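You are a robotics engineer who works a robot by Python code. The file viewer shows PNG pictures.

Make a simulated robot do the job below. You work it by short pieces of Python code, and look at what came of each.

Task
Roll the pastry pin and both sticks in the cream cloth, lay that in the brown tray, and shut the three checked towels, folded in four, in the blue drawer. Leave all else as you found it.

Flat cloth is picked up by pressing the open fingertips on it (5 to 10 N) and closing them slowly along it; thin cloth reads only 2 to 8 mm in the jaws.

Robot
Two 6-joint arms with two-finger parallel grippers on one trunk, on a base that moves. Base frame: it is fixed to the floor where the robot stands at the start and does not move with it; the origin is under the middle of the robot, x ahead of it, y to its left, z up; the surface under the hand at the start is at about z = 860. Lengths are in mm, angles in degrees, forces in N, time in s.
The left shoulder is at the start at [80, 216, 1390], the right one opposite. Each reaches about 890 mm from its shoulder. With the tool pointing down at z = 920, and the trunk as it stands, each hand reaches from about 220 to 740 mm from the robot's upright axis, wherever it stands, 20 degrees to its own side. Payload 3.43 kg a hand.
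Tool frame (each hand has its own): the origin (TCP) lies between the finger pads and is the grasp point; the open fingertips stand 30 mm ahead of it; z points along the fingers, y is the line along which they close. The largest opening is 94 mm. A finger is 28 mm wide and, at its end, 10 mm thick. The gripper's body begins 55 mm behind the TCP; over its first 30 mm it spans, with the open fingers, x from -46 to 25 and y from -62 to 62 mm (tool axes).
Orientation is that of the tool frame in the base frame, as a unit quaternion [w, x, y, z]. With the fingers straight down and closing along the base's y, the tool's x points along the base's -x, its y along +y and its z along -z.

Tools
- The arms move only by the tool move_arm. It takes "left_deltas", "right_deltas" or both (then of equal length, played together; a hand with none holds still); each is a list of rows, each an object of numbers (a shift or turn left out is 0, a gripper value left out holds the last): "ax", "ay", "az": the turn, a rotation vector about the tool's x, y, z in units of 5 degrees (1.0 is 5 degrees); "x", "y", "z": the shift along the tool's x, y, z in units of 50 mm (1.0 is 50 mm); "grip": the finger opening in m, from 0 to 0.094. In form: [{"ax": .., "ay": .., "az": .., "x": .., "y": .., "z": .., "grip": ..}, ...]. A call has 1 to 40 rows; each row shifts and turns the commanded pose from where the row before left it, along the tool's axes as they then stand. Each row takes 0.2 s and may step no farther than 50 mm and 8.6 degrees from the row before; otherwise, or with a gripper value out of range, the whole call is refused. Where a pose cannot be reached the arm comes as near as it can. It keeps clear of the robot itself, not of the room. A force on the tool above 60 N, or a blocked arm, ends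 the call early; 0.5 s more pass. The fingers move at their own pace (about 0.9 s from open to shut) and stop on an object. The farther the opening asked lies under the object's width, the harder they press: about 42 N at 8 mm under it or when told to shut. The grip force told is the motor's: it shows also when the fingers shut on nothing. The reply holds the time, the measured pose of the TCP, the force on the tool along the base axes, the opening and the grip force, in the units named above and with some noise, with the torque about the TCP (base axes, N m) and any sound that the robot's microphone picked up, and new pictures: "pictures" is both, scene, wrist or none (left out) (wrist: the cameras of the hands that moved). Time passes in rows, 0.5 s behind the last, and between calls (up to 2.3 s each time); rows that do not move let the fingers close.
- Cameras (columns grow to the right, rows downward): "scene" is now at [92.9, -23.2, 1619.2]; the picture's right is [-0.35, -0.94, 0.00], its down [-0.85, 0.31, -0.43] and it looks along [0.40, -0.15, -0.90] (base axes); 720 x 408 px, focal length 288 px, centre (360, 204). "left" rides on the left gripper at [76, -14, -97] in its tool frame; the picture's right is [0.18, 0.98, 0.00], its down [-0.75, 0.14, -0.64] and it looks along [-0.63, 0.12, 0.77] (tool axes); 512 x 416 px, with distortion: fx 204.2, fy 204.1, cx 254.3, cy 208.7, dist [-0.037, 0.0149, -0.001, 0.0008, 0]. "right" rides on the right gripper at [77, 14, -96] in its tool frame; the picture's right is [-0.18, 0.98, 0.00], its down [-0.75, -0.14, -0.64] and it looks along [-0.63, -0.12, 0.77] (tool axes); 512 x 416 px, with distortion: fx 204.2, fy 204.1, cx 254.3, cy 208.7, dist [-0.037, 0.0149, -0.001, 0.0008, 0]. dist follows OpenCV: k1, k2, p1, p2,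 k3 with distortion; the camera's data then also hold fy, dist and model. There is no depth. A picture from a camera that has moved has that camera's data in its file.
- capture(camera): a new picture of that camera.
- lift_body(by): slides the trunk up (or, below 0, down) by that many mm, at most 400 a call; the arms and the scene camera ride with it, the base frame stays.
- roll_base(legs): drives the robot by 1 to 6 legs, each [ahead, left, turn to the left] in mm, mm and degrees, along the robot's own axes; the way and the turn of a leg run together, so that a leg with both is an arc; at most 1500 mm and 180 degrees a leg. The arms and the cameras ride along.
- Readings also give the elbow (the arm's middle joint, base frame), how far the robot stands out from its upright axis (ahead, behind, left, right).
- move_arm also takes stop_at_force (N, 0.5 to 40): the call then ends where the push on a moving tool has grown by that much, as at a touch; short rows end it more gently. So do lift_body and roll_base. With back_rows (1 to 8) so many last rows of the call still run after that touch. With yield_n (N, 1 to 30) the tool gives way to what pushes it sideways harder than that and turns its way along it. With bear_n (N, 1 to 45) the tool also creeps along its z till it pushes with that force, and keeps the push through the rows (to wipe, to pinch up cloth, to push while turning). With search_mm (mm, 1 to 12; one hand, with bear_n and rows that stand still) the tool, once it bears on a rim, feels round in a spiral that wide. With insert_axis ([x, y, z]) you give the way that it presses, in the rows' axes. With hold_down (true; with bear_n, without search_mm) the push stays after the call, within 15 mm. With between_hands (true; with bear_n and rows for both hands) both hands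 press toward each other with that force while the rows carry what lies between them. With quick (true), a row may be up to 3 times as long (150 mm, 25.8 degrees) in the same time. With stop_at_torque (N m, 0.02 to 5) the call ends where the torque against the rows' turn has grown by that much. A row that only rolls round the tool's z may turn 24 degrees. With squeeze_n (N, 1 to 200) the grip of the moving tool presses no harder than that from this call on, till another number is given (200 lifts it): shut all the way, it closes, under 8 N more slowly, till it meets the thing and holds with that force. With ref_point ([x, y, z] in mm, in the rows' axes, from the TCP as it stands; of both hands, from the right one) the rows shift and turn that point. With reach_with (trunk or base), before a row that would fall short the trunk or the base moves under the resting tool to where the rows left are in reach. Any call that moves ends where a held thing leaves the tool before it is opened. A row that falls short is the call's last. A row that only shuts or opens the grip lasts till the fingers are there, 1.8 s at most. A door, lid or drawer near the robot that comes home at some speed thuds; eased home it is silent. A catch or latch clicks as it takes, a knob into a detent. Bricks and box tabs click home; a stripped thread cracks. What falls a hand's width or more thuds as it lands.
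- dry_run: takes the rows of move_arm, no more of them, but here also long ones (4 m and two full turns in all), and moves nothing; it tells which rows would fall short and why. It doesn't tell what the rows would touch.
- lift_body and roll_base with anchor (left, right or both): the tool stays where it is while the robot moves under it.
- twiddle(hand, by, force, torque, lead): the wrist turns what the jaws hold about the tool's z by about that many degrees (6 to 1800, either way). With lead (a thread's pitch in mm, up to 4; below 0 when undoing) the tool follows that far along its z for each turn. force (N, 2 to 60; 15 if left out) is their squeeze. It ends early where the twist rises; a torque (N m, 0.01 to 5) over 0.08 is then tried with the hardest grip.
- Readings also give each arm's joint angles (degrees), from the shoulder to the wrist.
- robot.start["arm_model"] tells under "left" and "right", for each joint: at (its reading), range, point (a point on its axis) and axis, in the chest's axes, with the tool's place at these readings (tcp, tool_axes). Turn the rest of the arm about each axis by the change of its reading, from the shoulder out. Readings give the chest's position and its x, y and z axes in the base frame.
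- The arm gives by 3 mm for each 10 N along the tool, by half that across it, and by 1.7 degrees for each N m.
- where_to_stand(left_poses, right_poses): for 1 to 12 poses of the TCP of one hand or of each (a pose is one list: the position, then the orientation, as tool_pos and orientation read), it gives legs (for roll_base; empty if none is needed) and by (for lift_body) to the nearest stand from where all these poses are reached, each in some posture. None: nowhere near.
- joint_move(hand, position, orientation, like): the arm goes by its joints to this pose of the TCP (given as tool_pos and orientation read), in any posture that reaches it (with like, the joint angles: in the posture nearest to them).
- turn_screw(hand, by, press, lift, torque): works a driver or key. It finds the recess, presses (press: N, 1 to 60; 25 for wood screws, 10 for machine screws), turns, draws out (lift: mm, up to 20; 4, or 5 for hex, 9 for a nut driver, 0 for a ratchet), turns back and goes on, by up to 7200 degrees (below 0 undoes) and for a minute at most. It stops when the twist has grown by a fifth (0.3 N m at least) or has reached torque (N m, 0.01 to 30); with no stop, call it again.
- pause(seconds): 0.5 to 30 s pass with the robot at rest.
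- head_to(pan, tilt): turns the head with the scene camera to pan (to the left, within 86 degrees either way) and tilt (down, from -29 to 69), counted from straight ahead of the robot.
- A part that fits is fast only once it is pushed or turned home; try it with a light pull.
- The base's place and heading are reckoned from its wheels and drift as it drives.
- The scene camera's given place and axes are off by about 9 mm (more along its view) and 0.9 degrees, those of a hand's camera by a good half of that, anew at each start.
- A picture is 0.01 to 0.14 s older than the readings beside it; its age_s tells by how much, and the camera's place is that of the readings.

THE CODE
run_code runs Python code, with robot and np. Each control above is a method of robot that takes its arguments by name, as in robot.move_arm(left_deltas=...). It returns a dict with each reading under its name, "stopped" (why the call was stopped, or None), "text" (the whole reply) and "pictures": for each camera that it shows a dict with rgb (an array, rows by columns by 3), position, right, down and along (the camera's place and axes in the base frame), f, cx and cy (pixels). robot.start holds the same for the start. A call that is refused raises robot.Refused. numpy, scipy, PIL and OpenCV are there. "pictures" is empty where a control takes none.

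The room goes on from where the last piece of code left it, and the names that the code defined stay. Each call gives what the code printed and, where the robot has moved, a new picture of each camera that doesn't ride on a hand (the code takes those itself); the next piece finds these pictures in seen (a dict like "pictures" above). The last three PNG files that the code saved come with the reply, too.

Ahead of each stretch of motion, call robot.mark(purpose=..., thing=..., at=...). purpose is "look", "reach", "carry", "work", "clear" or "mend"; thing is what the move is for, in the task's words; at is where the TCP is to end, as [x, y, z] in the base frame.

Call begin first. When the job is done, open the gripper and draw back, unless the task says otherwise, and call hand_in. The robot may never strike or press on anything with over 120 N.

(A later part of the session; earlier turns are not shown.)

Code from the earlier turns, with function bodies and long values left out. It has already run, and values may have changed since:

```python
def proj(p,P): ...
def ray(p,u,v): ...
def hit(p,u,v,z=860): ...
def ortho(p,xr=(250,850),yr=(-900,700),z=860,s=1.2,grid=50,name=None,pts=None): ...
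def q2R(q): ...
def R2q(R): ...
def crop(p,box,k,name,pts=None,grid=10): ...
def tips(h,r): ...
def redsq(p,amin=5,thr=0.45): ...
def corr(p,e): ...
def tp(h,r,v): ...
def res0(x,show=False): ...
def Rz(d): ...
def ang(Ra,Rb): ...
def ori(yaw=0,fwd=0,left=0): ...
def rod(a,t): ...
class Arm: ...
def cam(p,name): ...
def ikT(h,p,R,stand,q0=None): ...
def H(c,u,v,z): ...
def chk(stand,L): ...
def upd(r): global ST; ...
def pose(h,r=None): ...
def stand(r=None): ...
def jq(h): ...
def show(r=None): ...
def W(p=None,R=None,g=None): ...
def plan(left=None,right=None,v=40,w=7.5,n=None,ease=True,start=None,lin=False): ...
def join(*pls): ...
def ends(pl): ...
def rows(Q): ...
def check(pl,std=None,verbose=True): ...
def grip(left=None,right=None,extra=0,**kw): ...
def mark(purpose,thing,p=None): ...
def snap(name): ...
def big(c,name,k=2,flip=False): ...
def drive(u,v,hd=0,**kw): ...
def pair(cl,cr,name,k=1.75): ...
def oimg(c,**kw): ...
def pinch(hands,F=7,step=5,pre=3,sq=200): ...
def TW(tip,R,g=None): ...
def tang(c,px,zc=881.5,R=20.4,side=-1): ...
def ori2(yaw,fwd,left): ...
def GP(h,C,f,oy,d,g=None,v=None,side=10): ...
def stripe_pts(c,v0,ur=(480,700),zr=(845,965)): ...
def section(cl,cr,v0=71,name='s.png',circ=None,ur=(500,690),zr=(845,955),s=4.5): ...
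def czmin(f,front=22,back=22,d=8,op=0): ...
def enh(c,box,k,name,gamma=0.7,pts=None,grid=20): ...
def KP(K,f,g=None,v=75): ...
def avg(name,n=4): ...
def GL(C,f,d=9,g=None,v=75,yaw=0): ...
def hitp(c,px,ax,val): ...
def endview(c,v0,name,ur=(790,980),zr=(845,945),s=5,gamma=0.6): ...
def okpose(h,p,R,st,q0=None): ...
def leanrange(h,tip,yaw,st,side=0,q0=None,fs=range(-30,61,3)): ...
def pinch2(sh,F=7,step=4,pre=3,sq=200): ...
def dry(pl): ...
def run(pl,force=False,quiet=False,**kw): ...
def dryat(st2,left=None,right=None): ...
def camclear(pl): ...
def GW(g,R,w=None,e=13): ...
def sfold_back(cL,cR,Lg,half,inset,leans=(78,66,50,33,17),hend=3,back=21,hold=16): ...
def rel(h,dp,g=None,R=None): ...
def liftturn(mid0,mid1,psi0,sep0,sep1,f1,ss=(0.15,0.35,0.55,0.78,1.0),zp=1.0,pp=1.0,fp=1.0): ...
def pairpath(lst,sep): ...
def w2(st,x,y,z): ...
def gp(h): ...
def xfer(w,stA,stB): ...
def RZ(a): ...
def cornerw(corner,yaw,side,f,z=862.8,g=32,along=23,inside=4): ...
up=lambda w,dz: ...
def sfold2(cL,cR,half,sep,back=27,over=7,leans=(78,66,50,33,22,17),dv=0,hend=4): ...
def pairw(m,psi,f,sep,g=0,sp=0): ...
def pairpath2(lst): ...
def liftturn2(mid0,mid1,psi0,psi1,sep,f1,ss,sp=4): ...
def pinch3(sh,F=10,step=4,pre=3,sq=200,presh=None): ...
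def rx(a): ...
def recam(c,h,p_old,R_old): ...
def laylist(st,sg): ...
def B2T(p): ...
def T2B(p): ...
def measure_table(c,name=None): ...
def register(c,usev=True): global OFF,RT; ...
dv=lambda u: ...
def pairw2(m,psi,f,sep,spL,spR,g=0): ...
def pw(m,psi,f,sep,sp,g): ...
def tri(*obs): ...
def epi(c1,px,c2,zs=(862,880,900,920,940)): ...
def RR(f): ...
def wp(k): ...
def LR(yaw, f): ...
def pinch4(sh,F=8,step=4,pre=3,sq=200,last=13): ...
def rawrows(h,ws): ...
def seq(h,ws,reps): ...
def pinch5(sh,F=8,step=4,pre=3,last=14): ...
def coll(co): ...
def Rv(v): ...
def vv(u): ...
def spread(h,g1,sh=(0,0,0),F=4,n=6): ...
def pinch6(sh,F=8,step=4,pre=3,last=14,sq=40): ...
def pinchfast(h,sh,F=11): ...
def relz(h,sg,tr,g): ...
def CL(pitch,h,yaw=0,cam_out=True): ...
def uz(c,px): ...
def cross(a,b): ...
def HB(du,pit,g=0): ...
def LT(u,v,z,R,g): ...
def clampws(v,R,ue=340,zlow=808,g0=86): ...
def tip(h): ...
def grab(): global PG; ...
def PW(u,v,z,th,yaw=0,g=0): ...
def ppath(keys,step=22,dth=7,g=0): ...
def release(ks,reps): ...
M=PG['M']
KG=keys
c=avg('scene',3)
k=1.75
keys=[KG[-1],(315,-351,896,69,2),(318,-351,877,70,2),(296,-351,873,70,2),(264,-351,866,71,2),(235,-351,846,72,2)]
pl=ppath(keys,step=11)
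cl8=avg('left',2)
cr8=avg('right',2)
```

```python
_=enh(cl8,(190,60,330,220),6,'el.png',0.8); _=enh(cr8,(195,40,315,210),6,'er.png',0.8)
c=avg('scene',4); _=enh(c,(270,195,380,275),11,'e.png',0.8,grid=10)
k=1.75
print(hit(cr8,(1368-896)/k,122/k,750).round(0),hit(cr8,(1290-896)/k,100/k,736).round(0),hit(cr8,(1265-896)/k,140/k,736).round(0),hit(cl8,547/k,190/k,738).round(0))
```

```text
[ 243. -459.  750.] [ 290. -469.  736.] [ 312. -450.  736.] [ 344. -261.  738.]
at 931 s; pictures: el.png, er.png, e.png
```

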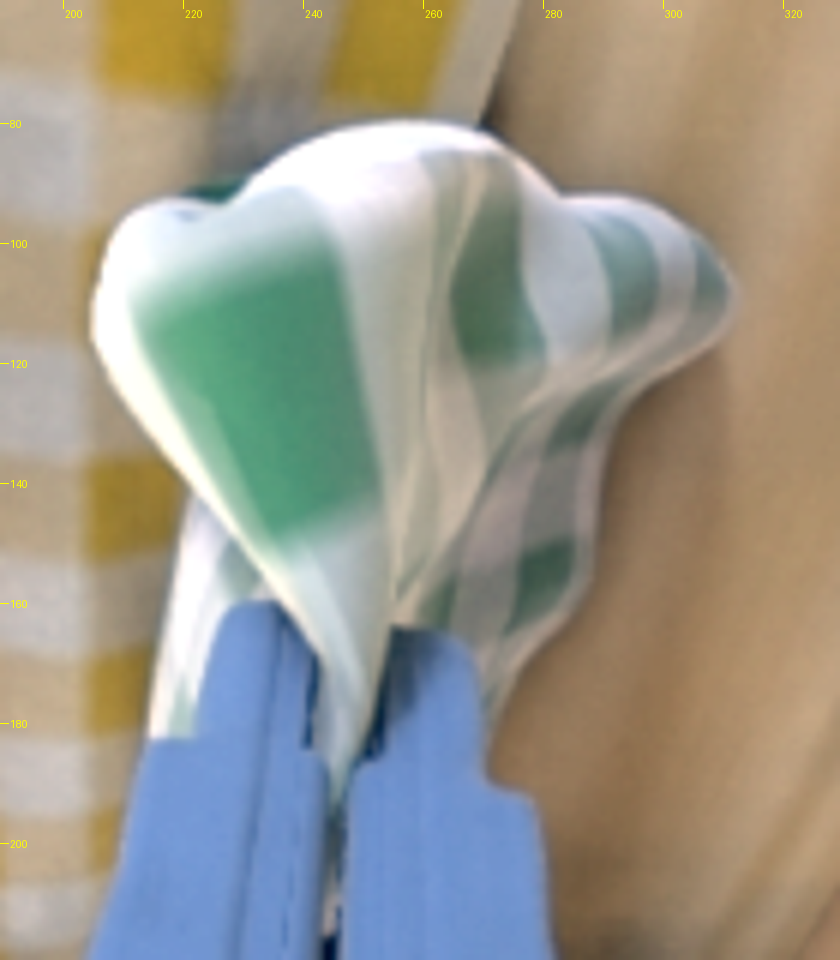

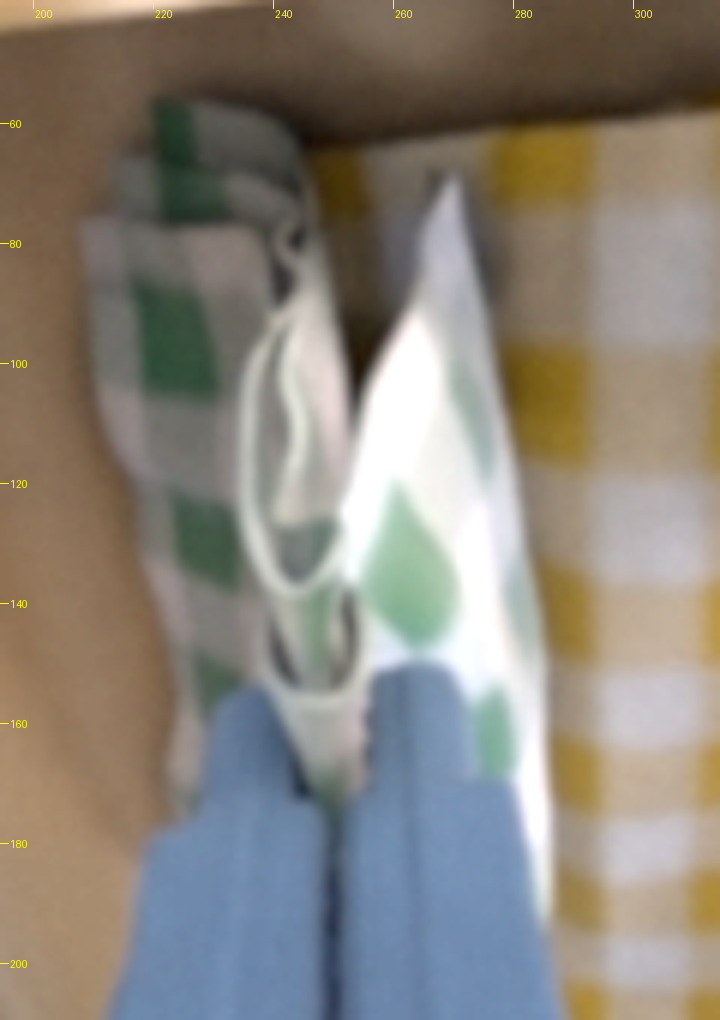

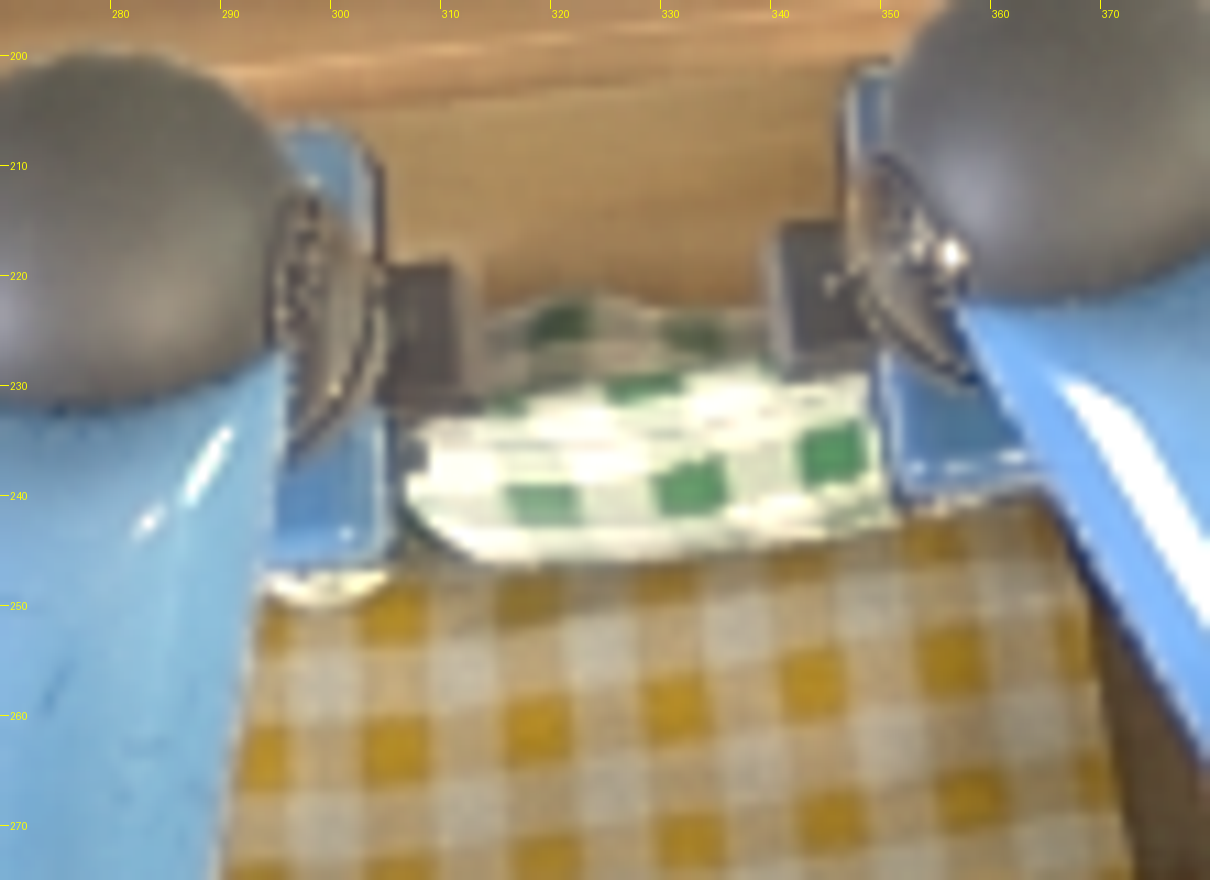

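```python
for nm,pts,u_ in (('hang x330',[(325,199.5),(329.5,210.5),(332,218.5),(331,227),(331,229)],290),('hang x344',[(342.3,207.7),(344.5,216),(345,222.3),(345,224.5)],293),('hang x357',[(356,211),(358,218.3),(358,221.7)],296),('now',[(327,230),(333,239),(345.5,236),(348,242),(333,245.3),(360,240.5)],235)):
    print(nm,[hitp(c,p_,0,u_).tolist() for p_ in pts])
print(cr8['position'].round(0),tip('right').round(0))
cr9=avg('right',8)
_=enh(cr9,(235,50,300,140),12,'er.png',0.6,grid=10)
for px in ((270,68),(264,90),(256,105),(252,122),(277,100),(283,140),(286,180)):
    print(px,[hitp(cr9,px,2,z).tolist() for z in (745,770,800,830)])
```

```text
hang x330 [[290.0, -353.0, 929.0], [290.0, -359.0, 870.0], [290.0, -362.0, 823.0], [290.0, -354.0, 770.0], [290.0, -352.0, 756.0]]
hang x344 [[293.0, -397.0, 873.0], [293.0, -400.0, 824.0], [293.0, -400.0, 784.0], [293.0, -399.0, 770.0]]
hang x357 [[296.0, -436.0, 840.0], [296.0, -441.0, 795.0], [296.0, -441.0, 773.0]]
now [[235.0, -347.0, 857.0], [235.0, -358.0, 795.0], [235.0, -397.0, 805.0], [235.0, -402.0, 762.0], [235.0, -354.0, 750.0], [235.0, -440.0, 762.0]]
[ 188. -512.  954.] [ 236. -421.  845.]
(270, 68) [[244.0, -459.0, 745.0], [238.0, -465.0, 770.0], [230.0, -473.0, 800.0], [221.0, -480.0, 830.0]]
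(264, 90) [[252.0, -441.0, 745.0], [244.0, -449.0, 770.0], [235.0, -459.0, 800.0], [226.0, -470.0, 830.0]]
(256, 105) [[262.0, -427.0, 745.0], [253.0, -437.0, 770.0], [243.0, -449.0, 800.0], [232.0, -461.0, 830.0]]
(252, 122) [[270.0, -408.0, 745.0], [260.0, -421.0, 770.0], [248.0, -435.0, 800.0], [237.0, -450.0, 830.0]]
(277, 100) [[240.0, -431.0, 745.0], [234.0, -441.0, 770.0], [226.0, -452.0, 800.0], [219.0, -464.0, 830.0]]
(283, 140) [[236.0, -387.0, 745.0], [230.0, -402.0, 770.0], [223.0, -420.0, 800.0], [216.0, -438.0, 830.0]]
(286, 180) [[234.0, -327.0, 745.0], [228.0, -349.0, 770.0], [222.0, -375.0, 800.0], [215.0, -402.0, 830.0]]
at 934 s; pictures: er.png
```

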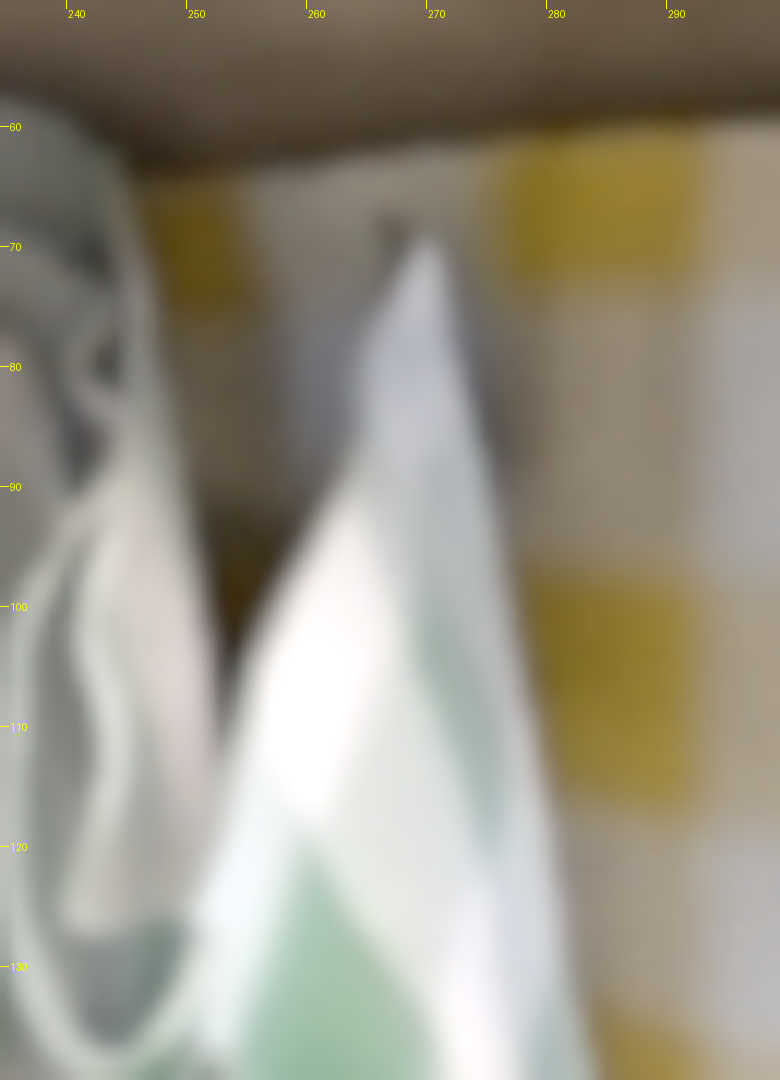

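```python
keys=[KG[-1]]
keys=[(235,-351,846,72,2),(212,-351,838,73,2),(186,-351,818,74,2),(163,-351,790,75,2)]
pl=ppath(keys,step=12); print(len(pl['left']))
mark('carry','green checked towel',pl['left'][-1][0])
run(pl)
cl8=avg('left',2); cr8=avg('right',2); _=pair(cl8,cr8,'p.png')
_=enh(cl8,(190,50,400,230),5,'el.png',0.8); _=enh(cr8,(115,50,315,230),5,'er.png',0.8)
```

```text
10
 check left rows 9 err 0.2@8 min [-17. -11. 113.  -2. -96. -77.] max [-14.  -0. 117.  -2. -89. -74.] dq 2 elbow zmin 976 lowest 787.7
 check right rows 9 err 0.2@8 min [-31.  -6. 108.  -1. -93. -68.] max [-26.   4. 111.  -0. -87. -63.] dq 1 elbow zmin 976 lowest 784.9
left p [ 153.7 -278.9  819.4] z [ 0.26 -0.05 -0.96] y [ 0.97 -0.01  0.26] w 6.0 gf 42.0 F [-0.9 -0.6 -1. ] q [-17 -11 115  -2 -88 -74]
right p [ 155.3 -425.7  817.5] z [ 0.26  0.14 -0.96] y [-0.96 -0.03 -0.27] w 6.2 gf 31.1 F [ 1.3  1.8 -2.7] q [-31  -6 109  -1 -86 -63]
stand [-249.5 -399.6   -0.2 1340.2] t 936.0 stopped None ["left joints allow a turn about the tool's z of: [90.0, -240.0]", "right joints allow a turn about the tool's z of: [230.0, -110.0]"]
at 936 s; pictures: scene, p.png, el.png, er.png
```

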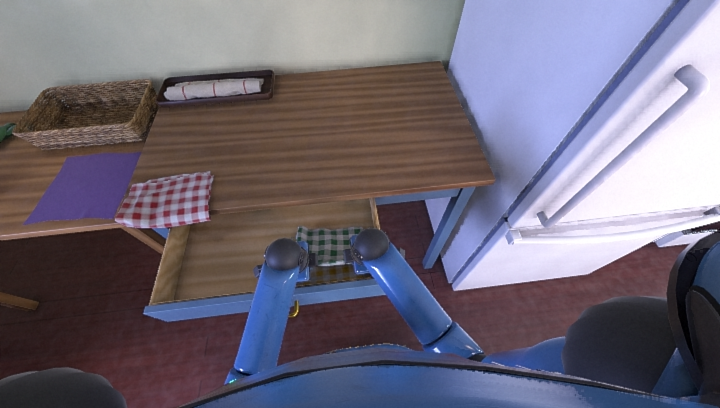

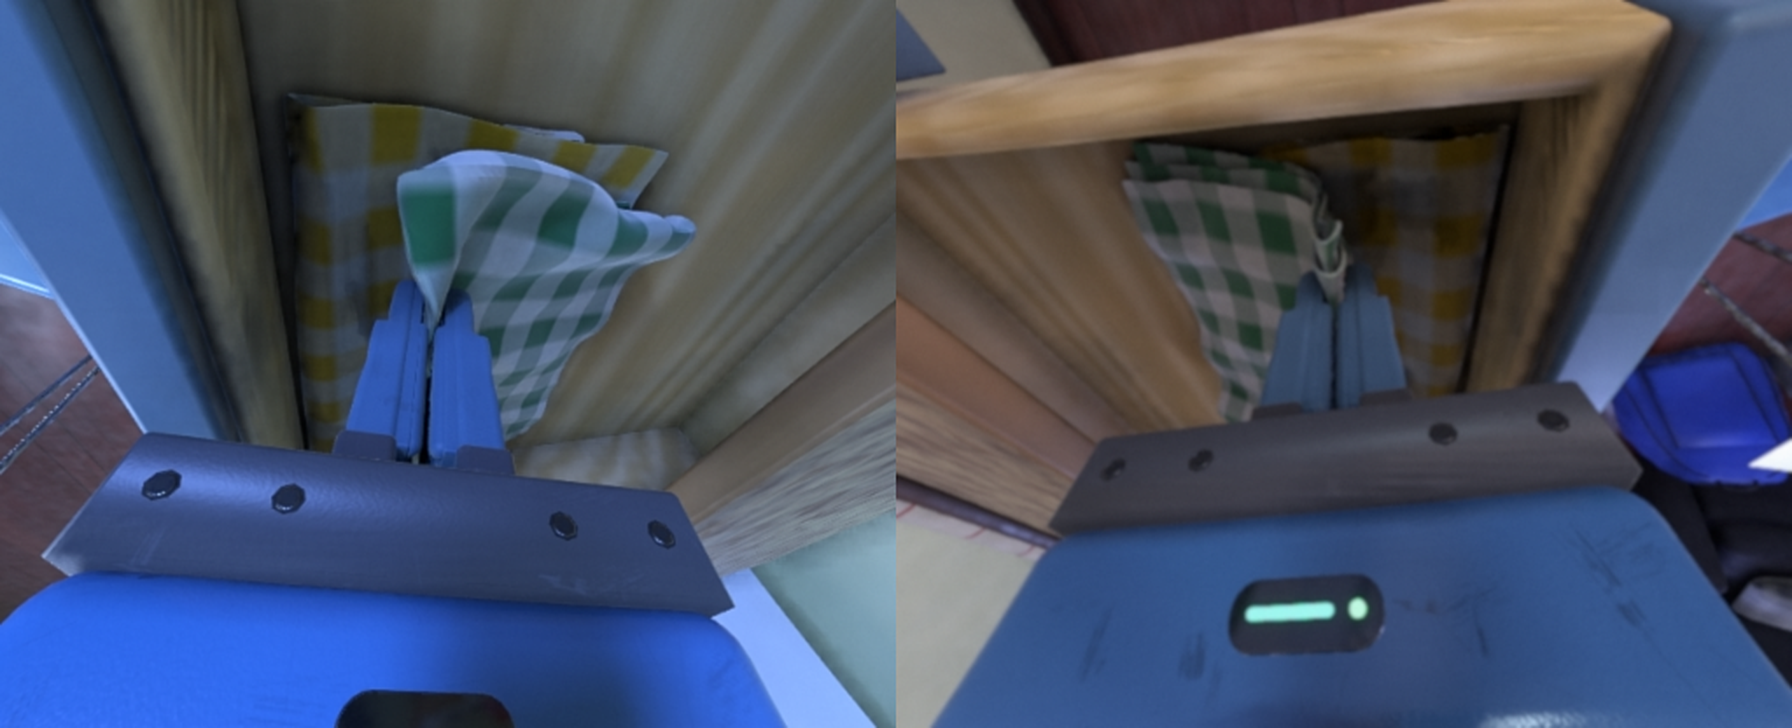

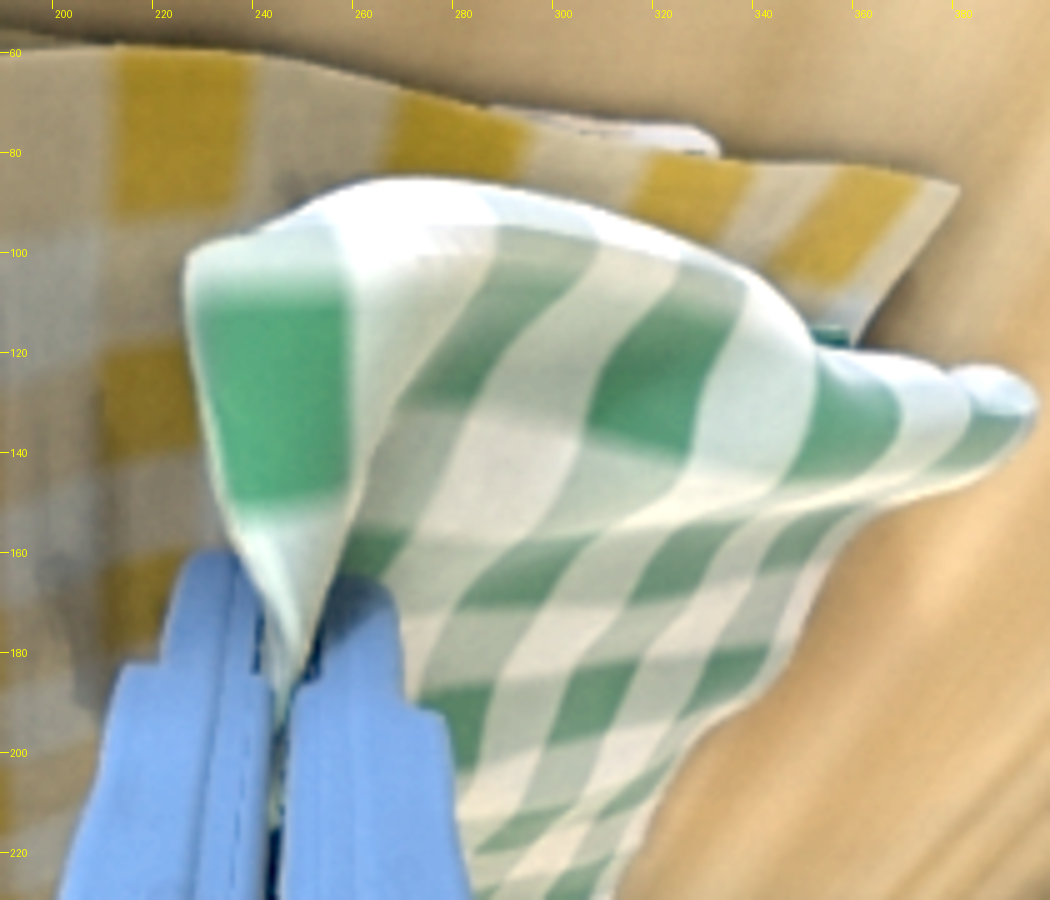

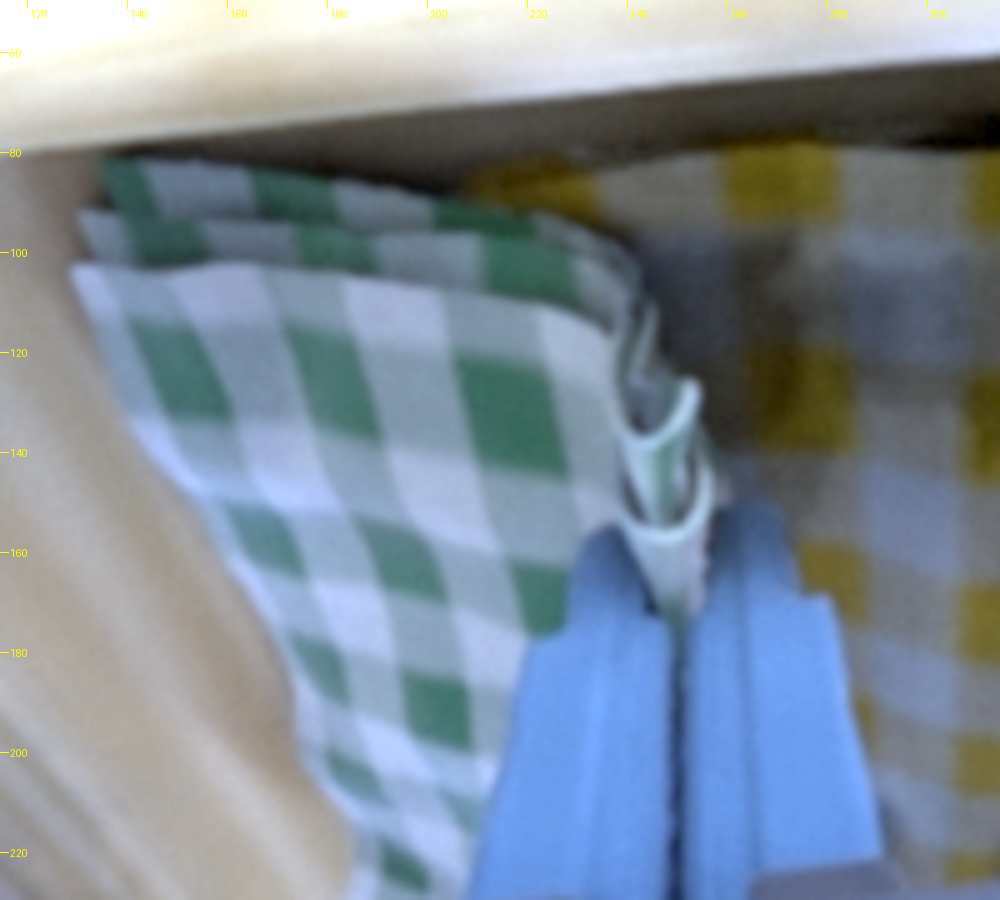

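```python
pl=release([(160,-351,784,76,2,0),(156,-351,784,76,2,28),(156,-351,784,76,2,28),(150,-351,806,76,2,33),(144,-351,838,74,2,38),(152,-342,885,64,1,56)],[1,1,1,2,2,2])
mark('clear','green checked towel',pl['left'][-1][0])
run(pl)
cl9=avg('left',3); cr9=avg('right',3); _=pair(cl9,cr9,'p.png')
c=avg('scene',3)
_=enh(cl9,(130,30,370,250),4,'el.png',0.8); _=enh(cr9,(160,20,380,240),4,'er.png',0.8)
```

```text
check left rows 9 err 0.2@5 min [-19. -17. 114.  -5. -96. -74.] max [-17. -11. 134.  -2. -88. -73.] dq 5 elbow zmin 978 lowest 778.5
 check right rows 9 err 0.2@5 min [-39.  -8. 108. -10. -95. -63.] max [-31.  -6. 127.  -0. -86. -58.] dq 4 elbow zmin 976 lowest 775.7
left p [ 140.3 -270.2  911.8] z [ 0.43 -0.06 -0.9 ] y [ 0.9  -0.02  0.44] w 56.2 gf 0.1 F [-0.2 -0.8 -0.3] q [-18 -16 134  -5 -92 -75]
right p [ 139.8 -416.1  912. ] z [ 0.42  0.12 -0.9 ] y [-0.9  -0.04 -0.43] w 55.9 gf 0.0 F [ 1.3  0.1 -3. ] q [-38  -8 127 -10 -94 -58]
stand [-249.  -399.7   -0.2 1340.2] t 938.6 stopped None ["left joints allow a turn about the tool's z of: [90.0, -240.0]", "right joints allow a turn about the tool's z of: [230.0, -110.0]"]
at 939 s; pictures: scene, p.png, el.png, er.png
```

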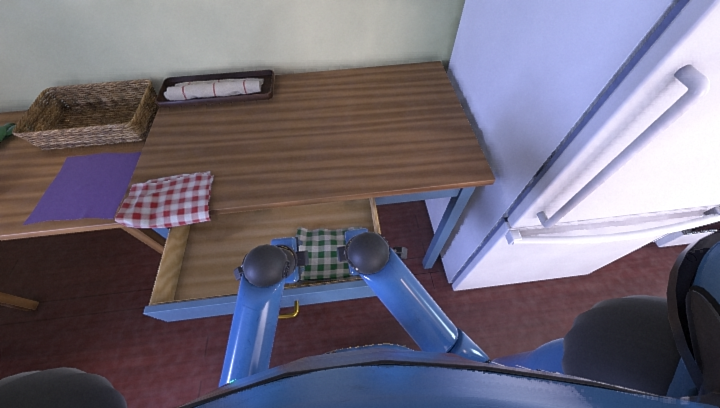

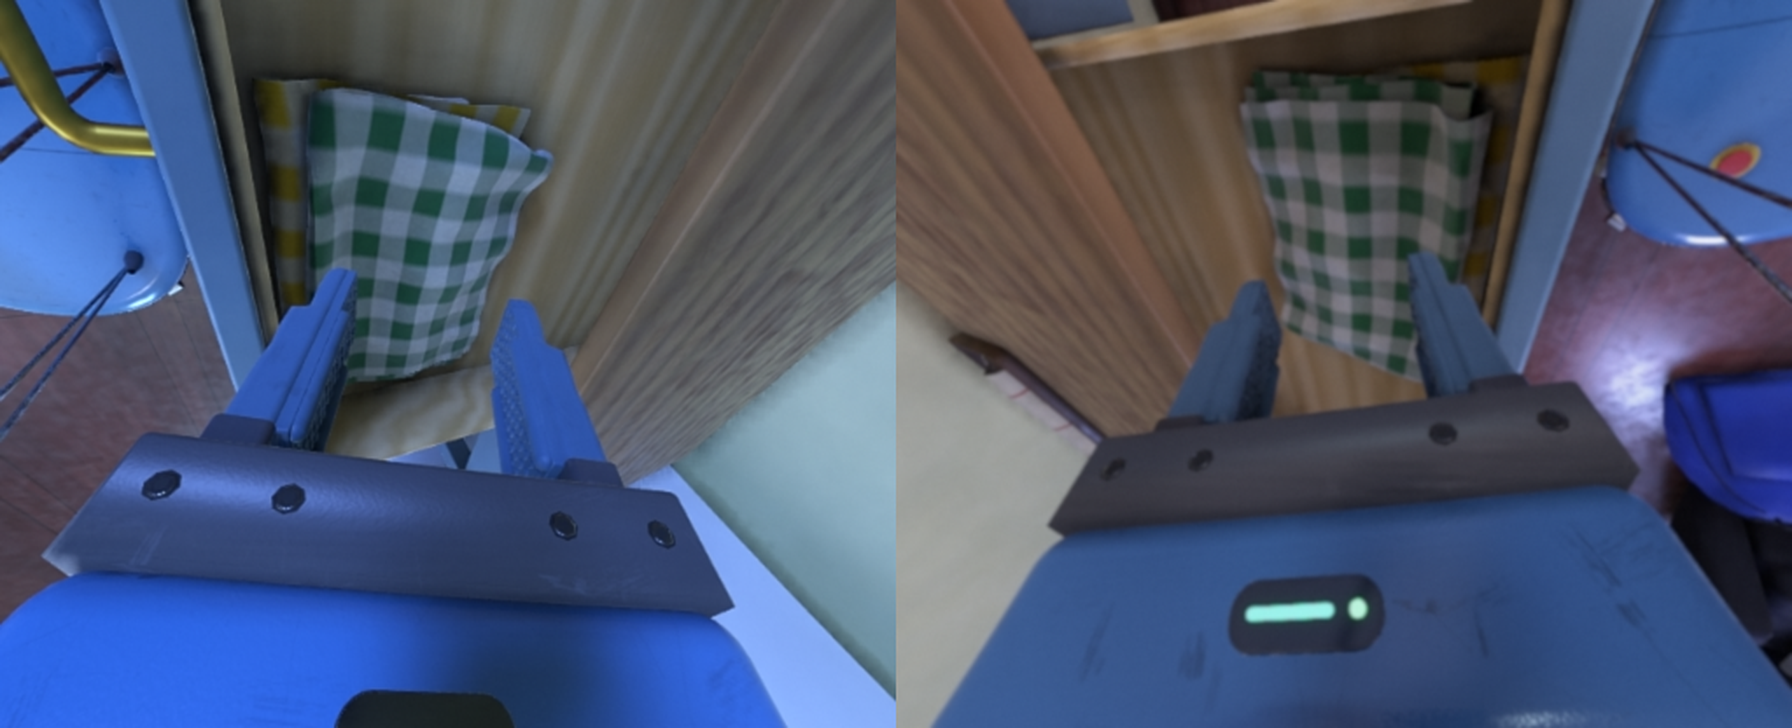

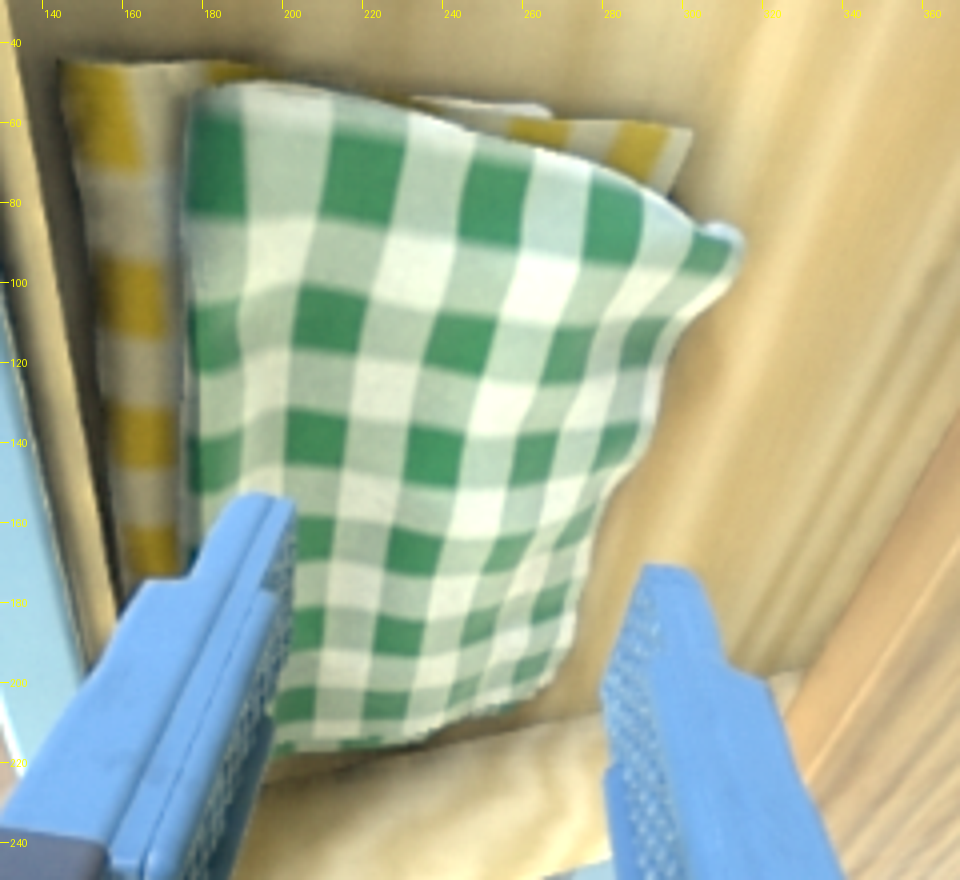

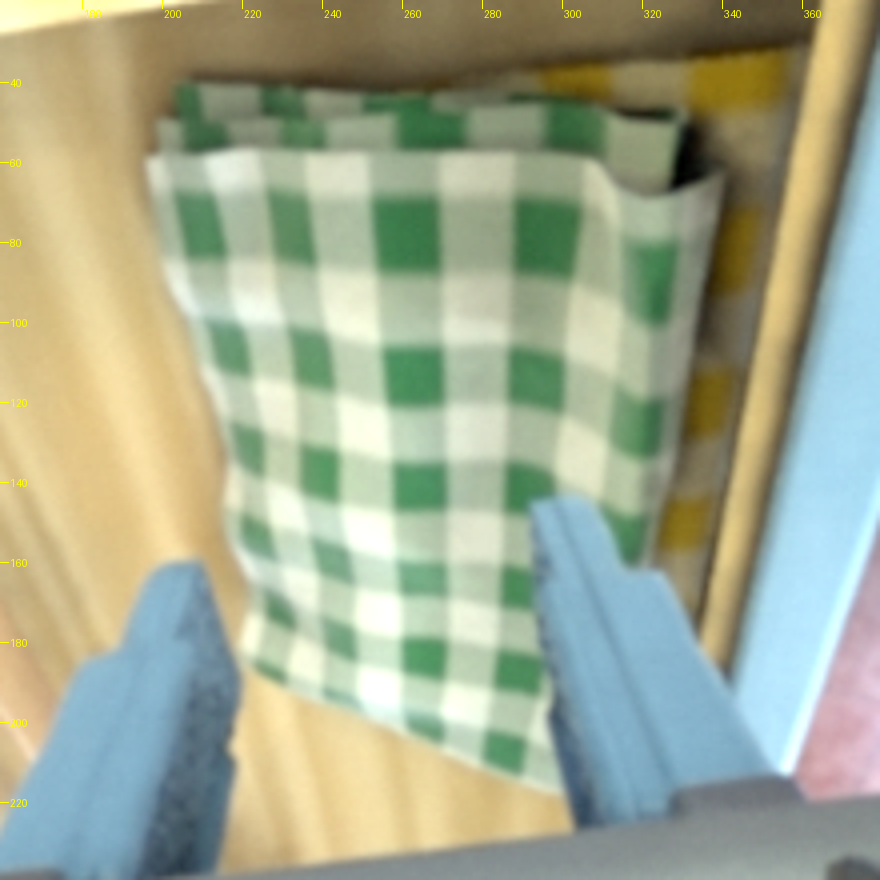

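```python
_=ortho(cr9,(-1000,200),(-600,900),z=0,s=0.7,grid=100,name='o1.png')
_=ortho(cr8,(-1000,200),(-600,900),z=0,s=0.7,grid=100,name='o2.png')
_=ortho(c,(90,350),(-500,-180),z=755,s=3,grid=50,name='o.png')
for v0 in (-160,-120,-80):
    st2=(-245,v0,0,1340)
    def both(u,vc,z,pit,sp=75,yw=5):
        return W([u,vc+sp,z],CL(pit,'left',-yw),0),W([u,vc-sp,z],CL(pit,'right',yw),0)
    P=[both(200,0,930,40),both(262,115,875,14),both(318,115,858,14),both(306,115,878,14),both(270,110,1000,40),both(260,0,1010,50),both(295,-55,920,68),both(160,-55,810,75)]
    print(v0,dryat(st2,left=[p[0] for p in P],right=[p[1] for p in P])[:300])
```

```text
-160 right hand would fall short: row 2, 3 (row 2: the arm would meet the robot's body; short by 92.0 mm and 17.0 degrees; another posture of the arm reaches the last pose; with reach_with the robot looks for a place from which the rows are in reach)
-120 right hand would fall short: row 2 (row 2: the arm would meet the robot's body; short by 13.0 mm and 2.0 degrees; another posture of the arm reaches the last pose; with reach_with the robot looks for a place from which the rows are in reach)
-80 every row is in reach
at 939 s; pictures: scene, o1.png, o2.png, o.png
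```

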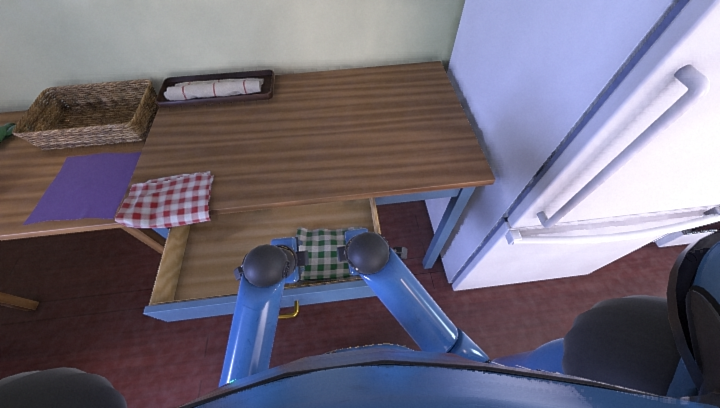

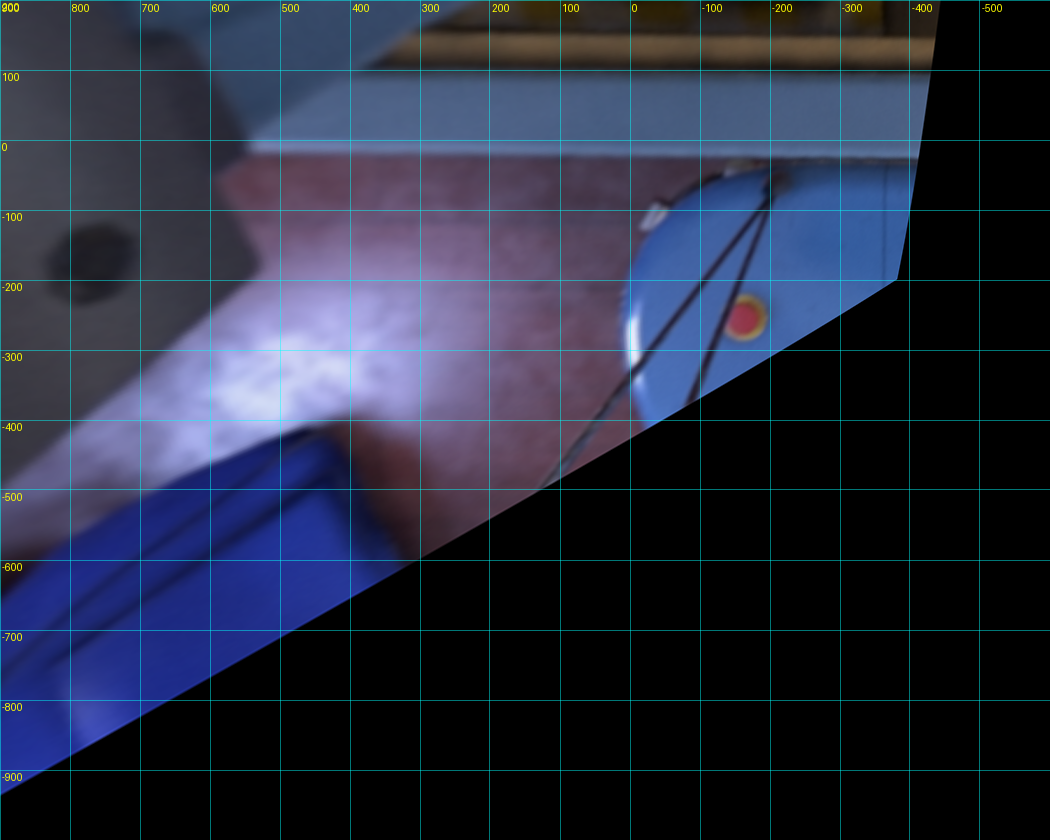

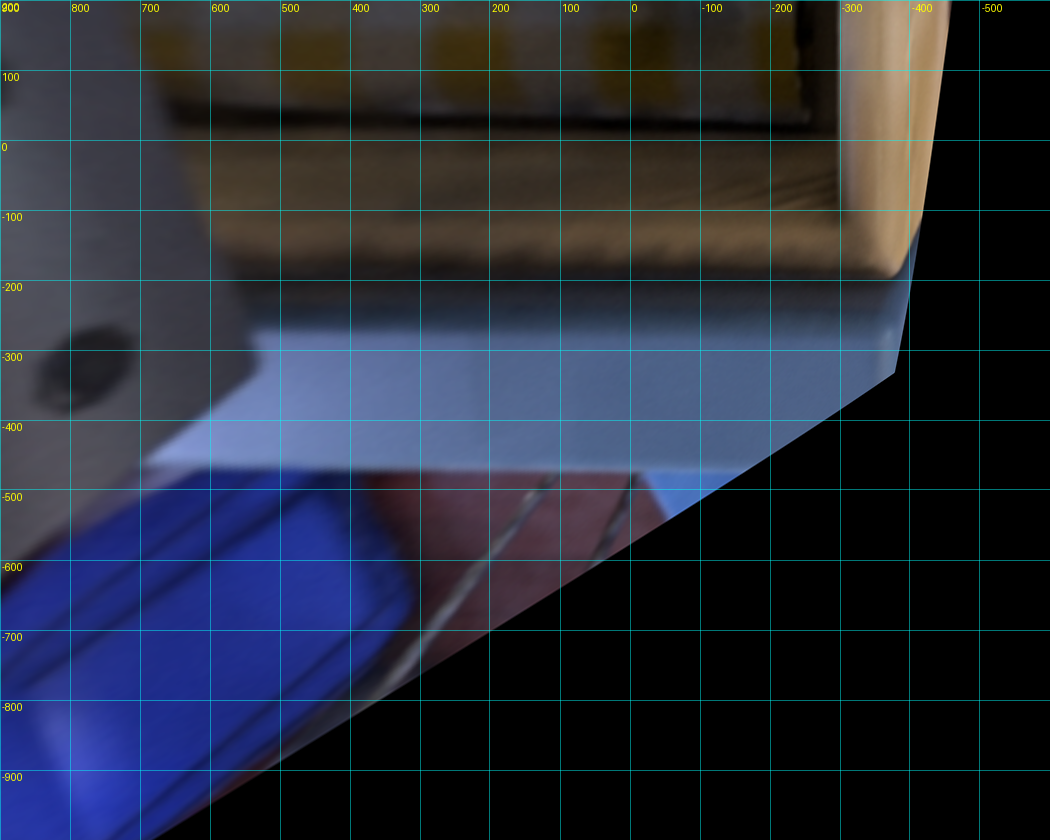

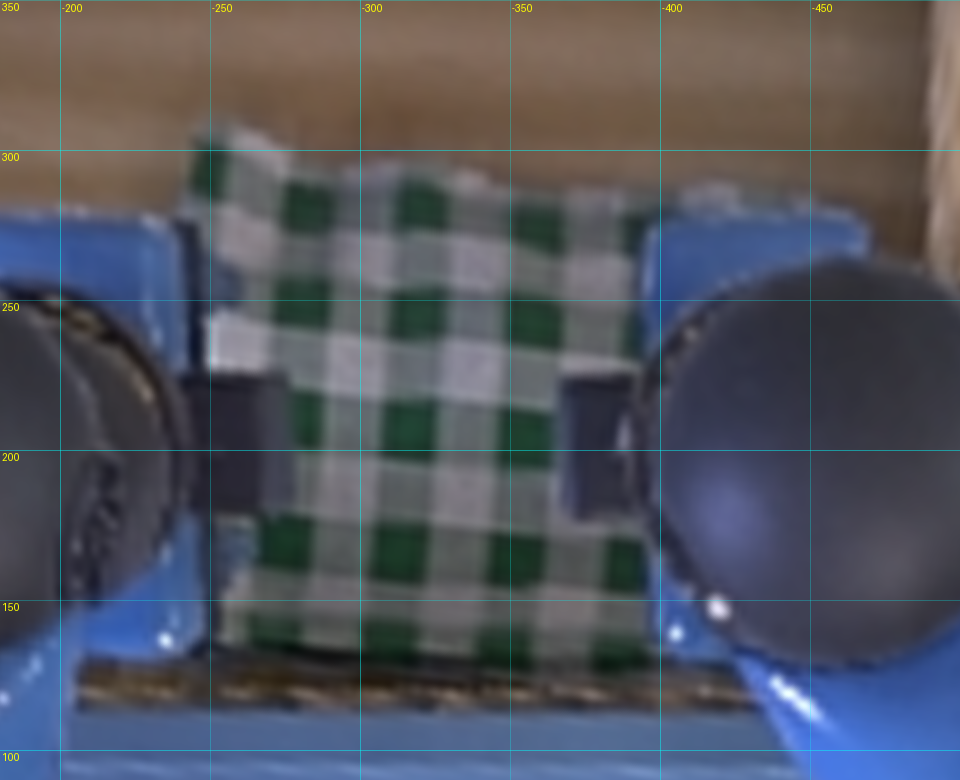

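```python
mark('reach','red checked towel',[140,40,912])
r=drive(-243,-90,0); print(ST['text'][-400:])
c=avg('scene',4); big(c,'s.png',2)
k_,u0_,hv=measure_table(c)
cl10=avg('left',3); cr10=avg('right',3); _=pair(cl10,cr10,'p.png')
```

```text
left p [142.   50.  911.6] z [ 0.44 -0.06 -0.9 ] y [ 0.9  -0.02  0.44] w 56.2 gf 0.1 F [ 2.2 -1.3  0.8] q [-18 -17 134  -5 -92 -75]
right p [143.1 -95.7 912.7] z [ 0.42  0.12 -0.9 ] y [-0.9  -0.04 -0.43] w 55.9 gf 0.1 F [ 2.3  1.3 -3.3] q [-38  -8 126 -10 -94 -58]
stand [-246.4  -80.5   -0.  1340.2] t 941.5 stopped None []
rce: 0.1
right_joint angles: [-38.5, -7.8, 0.0, 126.5, -9.8, -94.2, -58.3]
right_elbow: [-121.0, -315.0, 976.0]
trunk travel left (down, up): [-672.0, 168.0]
robot x, y, heading: [-216.8, -97.8, 7.1]
stands out: [440.0, 400.0, 370.0, 380.0]
chest position: [-217.3, -100.4, 1340.2]
chest axes: [[0.993, 0.1184, -0.0001], [-0.1184, 0.993, -0.0012], [-0.0001, 0.0012, 1.0]]
head pan, tilt: [-8.1, 57.1]
edge n 89 v range -846.5 -494.5 u at v=-183: 339.9 slope deg 0.34 handle (np.float64(-41.0), np.float64(-328.0)) 308.0
at 941 s; pictures: scene, s.png, p.png
```

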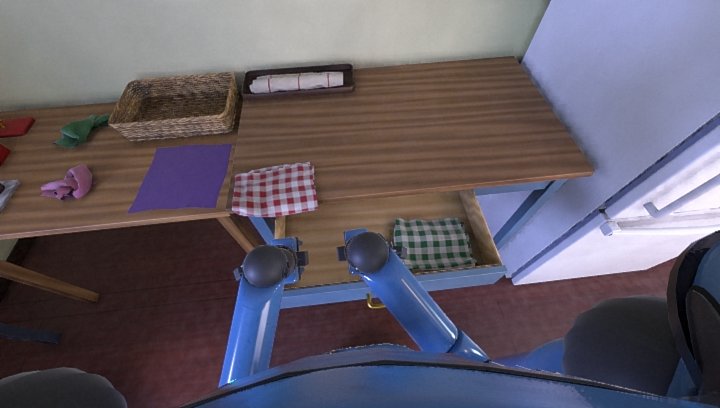

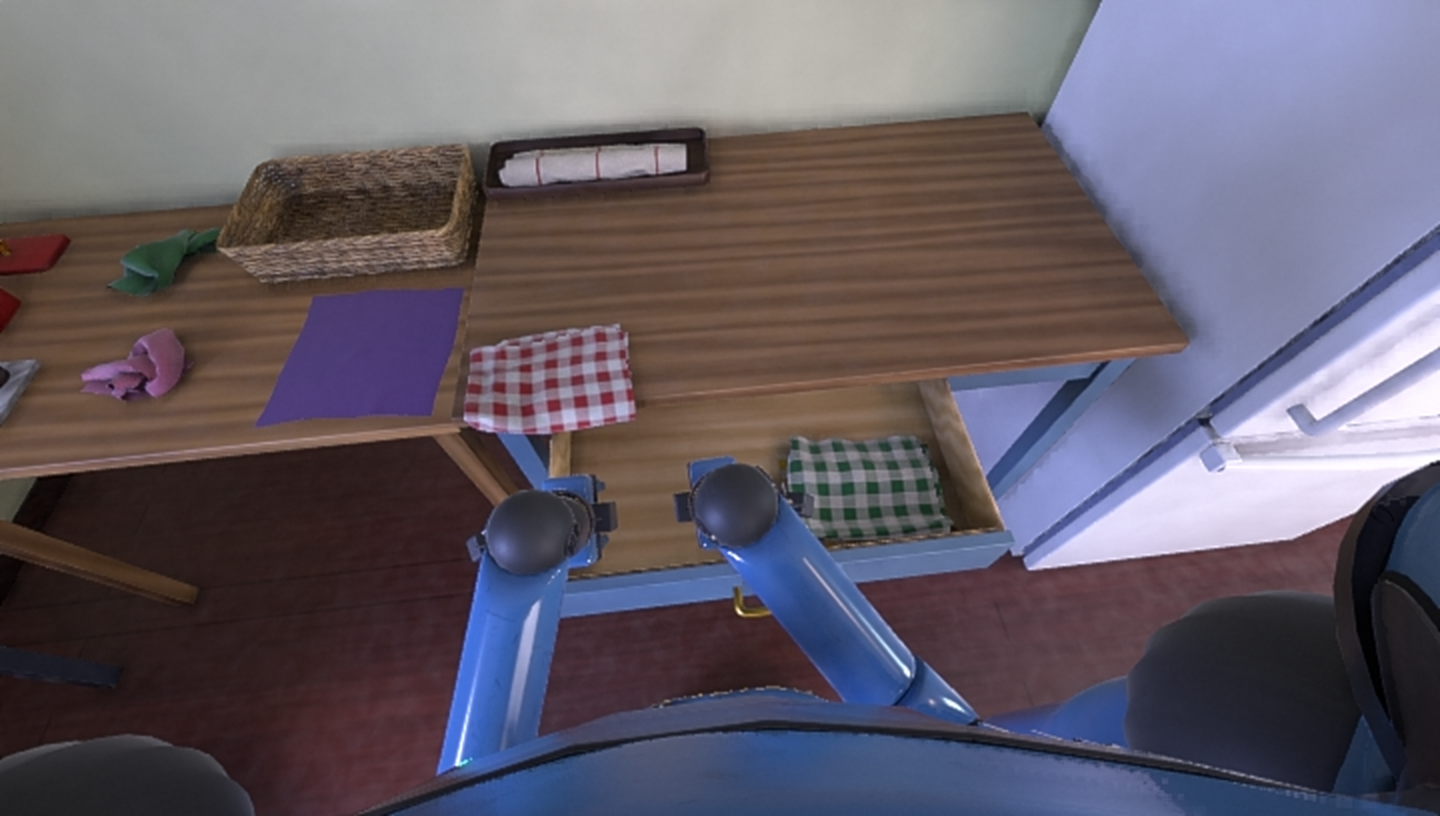

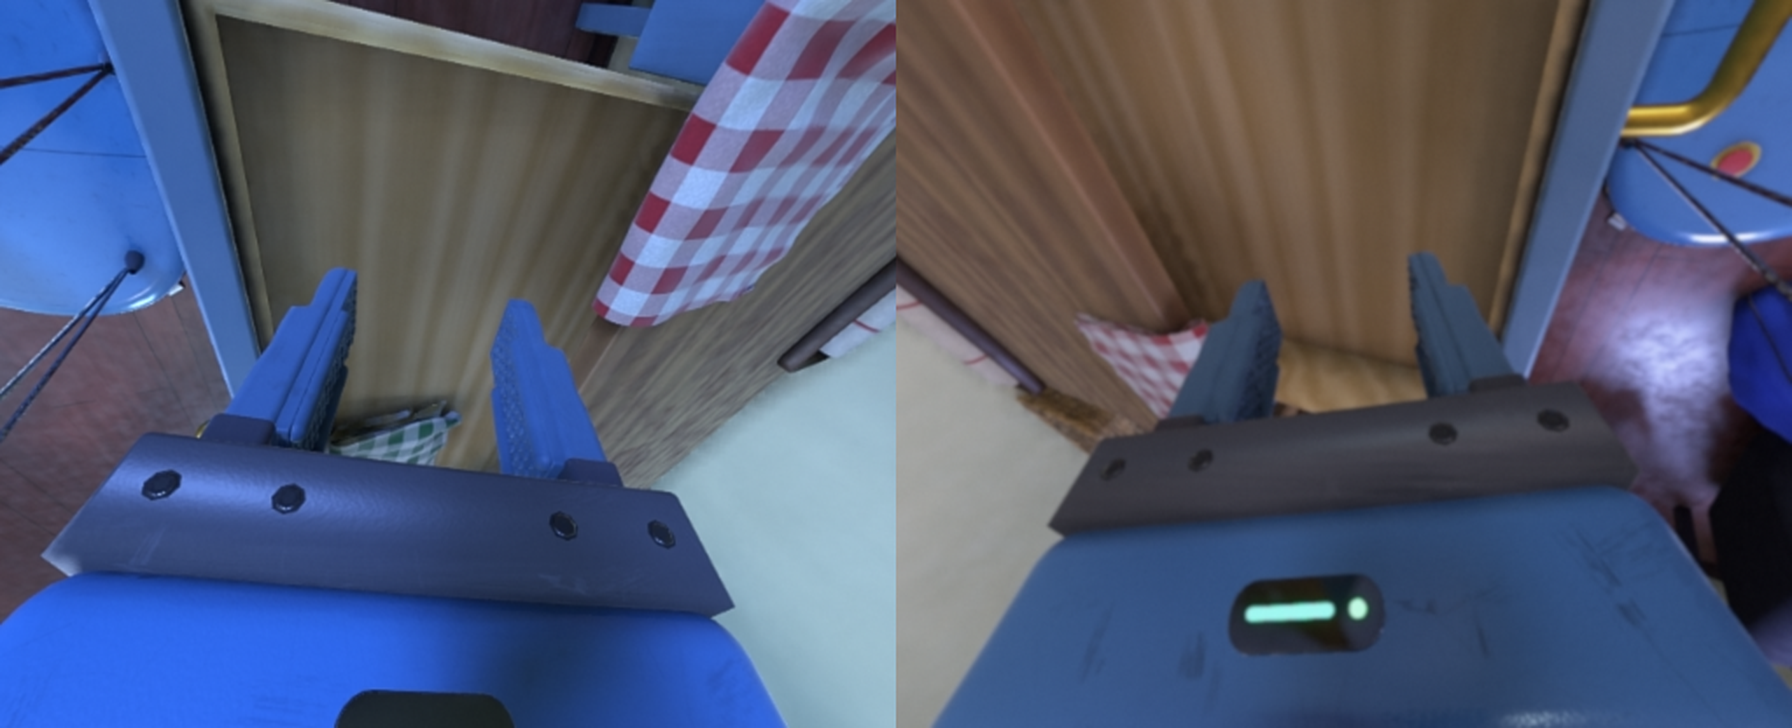

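```python
cS10=c; k=1.75
print('front inner top L cam',hit(cl10,228/k,100/k,828).round(0),' same in cl9',hit(cl9,232/k,60/k,828).round(0))
print('panel outer edge L cam',hit(cl10,125/k,100/k,828).round(0),' cl9',hit(cl9,135/k,100/k,828).round(0))
print('left wall inner top corner',hit(cl10,217/k,13/k,828).round(0),hit(cl10,680/k,108/k,828).round(0))
print('red right end',tri((c,(318,209.3)),(cl10,(597/k,305/k))))
print('yellow far-left corner',hit(cl10,445/k,402/k,742).round(0),hit(c,394,223,742).round(0))
_=ortho(c,(280,520),(-100,320),z=858,s=3,grid=20,name='o2.png')
_=enh(c,(380,200,510,285),10,'e.png',0.8,grid=10)
_=enh(cl10,(180,215,280,275),10,'el.png',0.7,grid=10)
```

```text
front inner top L cam [ 99. 102. 828.]  same in cl9 [ 101. -208.  828.]
panel outer edge L cam [ 71.  99. 828.]  cl9 [  72. -221.  828.]
left wall inner top corner [101. 122. 828.] [319. 122. 828.]
red right end (array([322.4,  -1.9, 838.4]), [1.4, 1.4])
yellow far-left corner [ 280. -211.  742.] [ 296. -239.  742.]
at 941 s; pictures: o2.png, e.png, el.png
```

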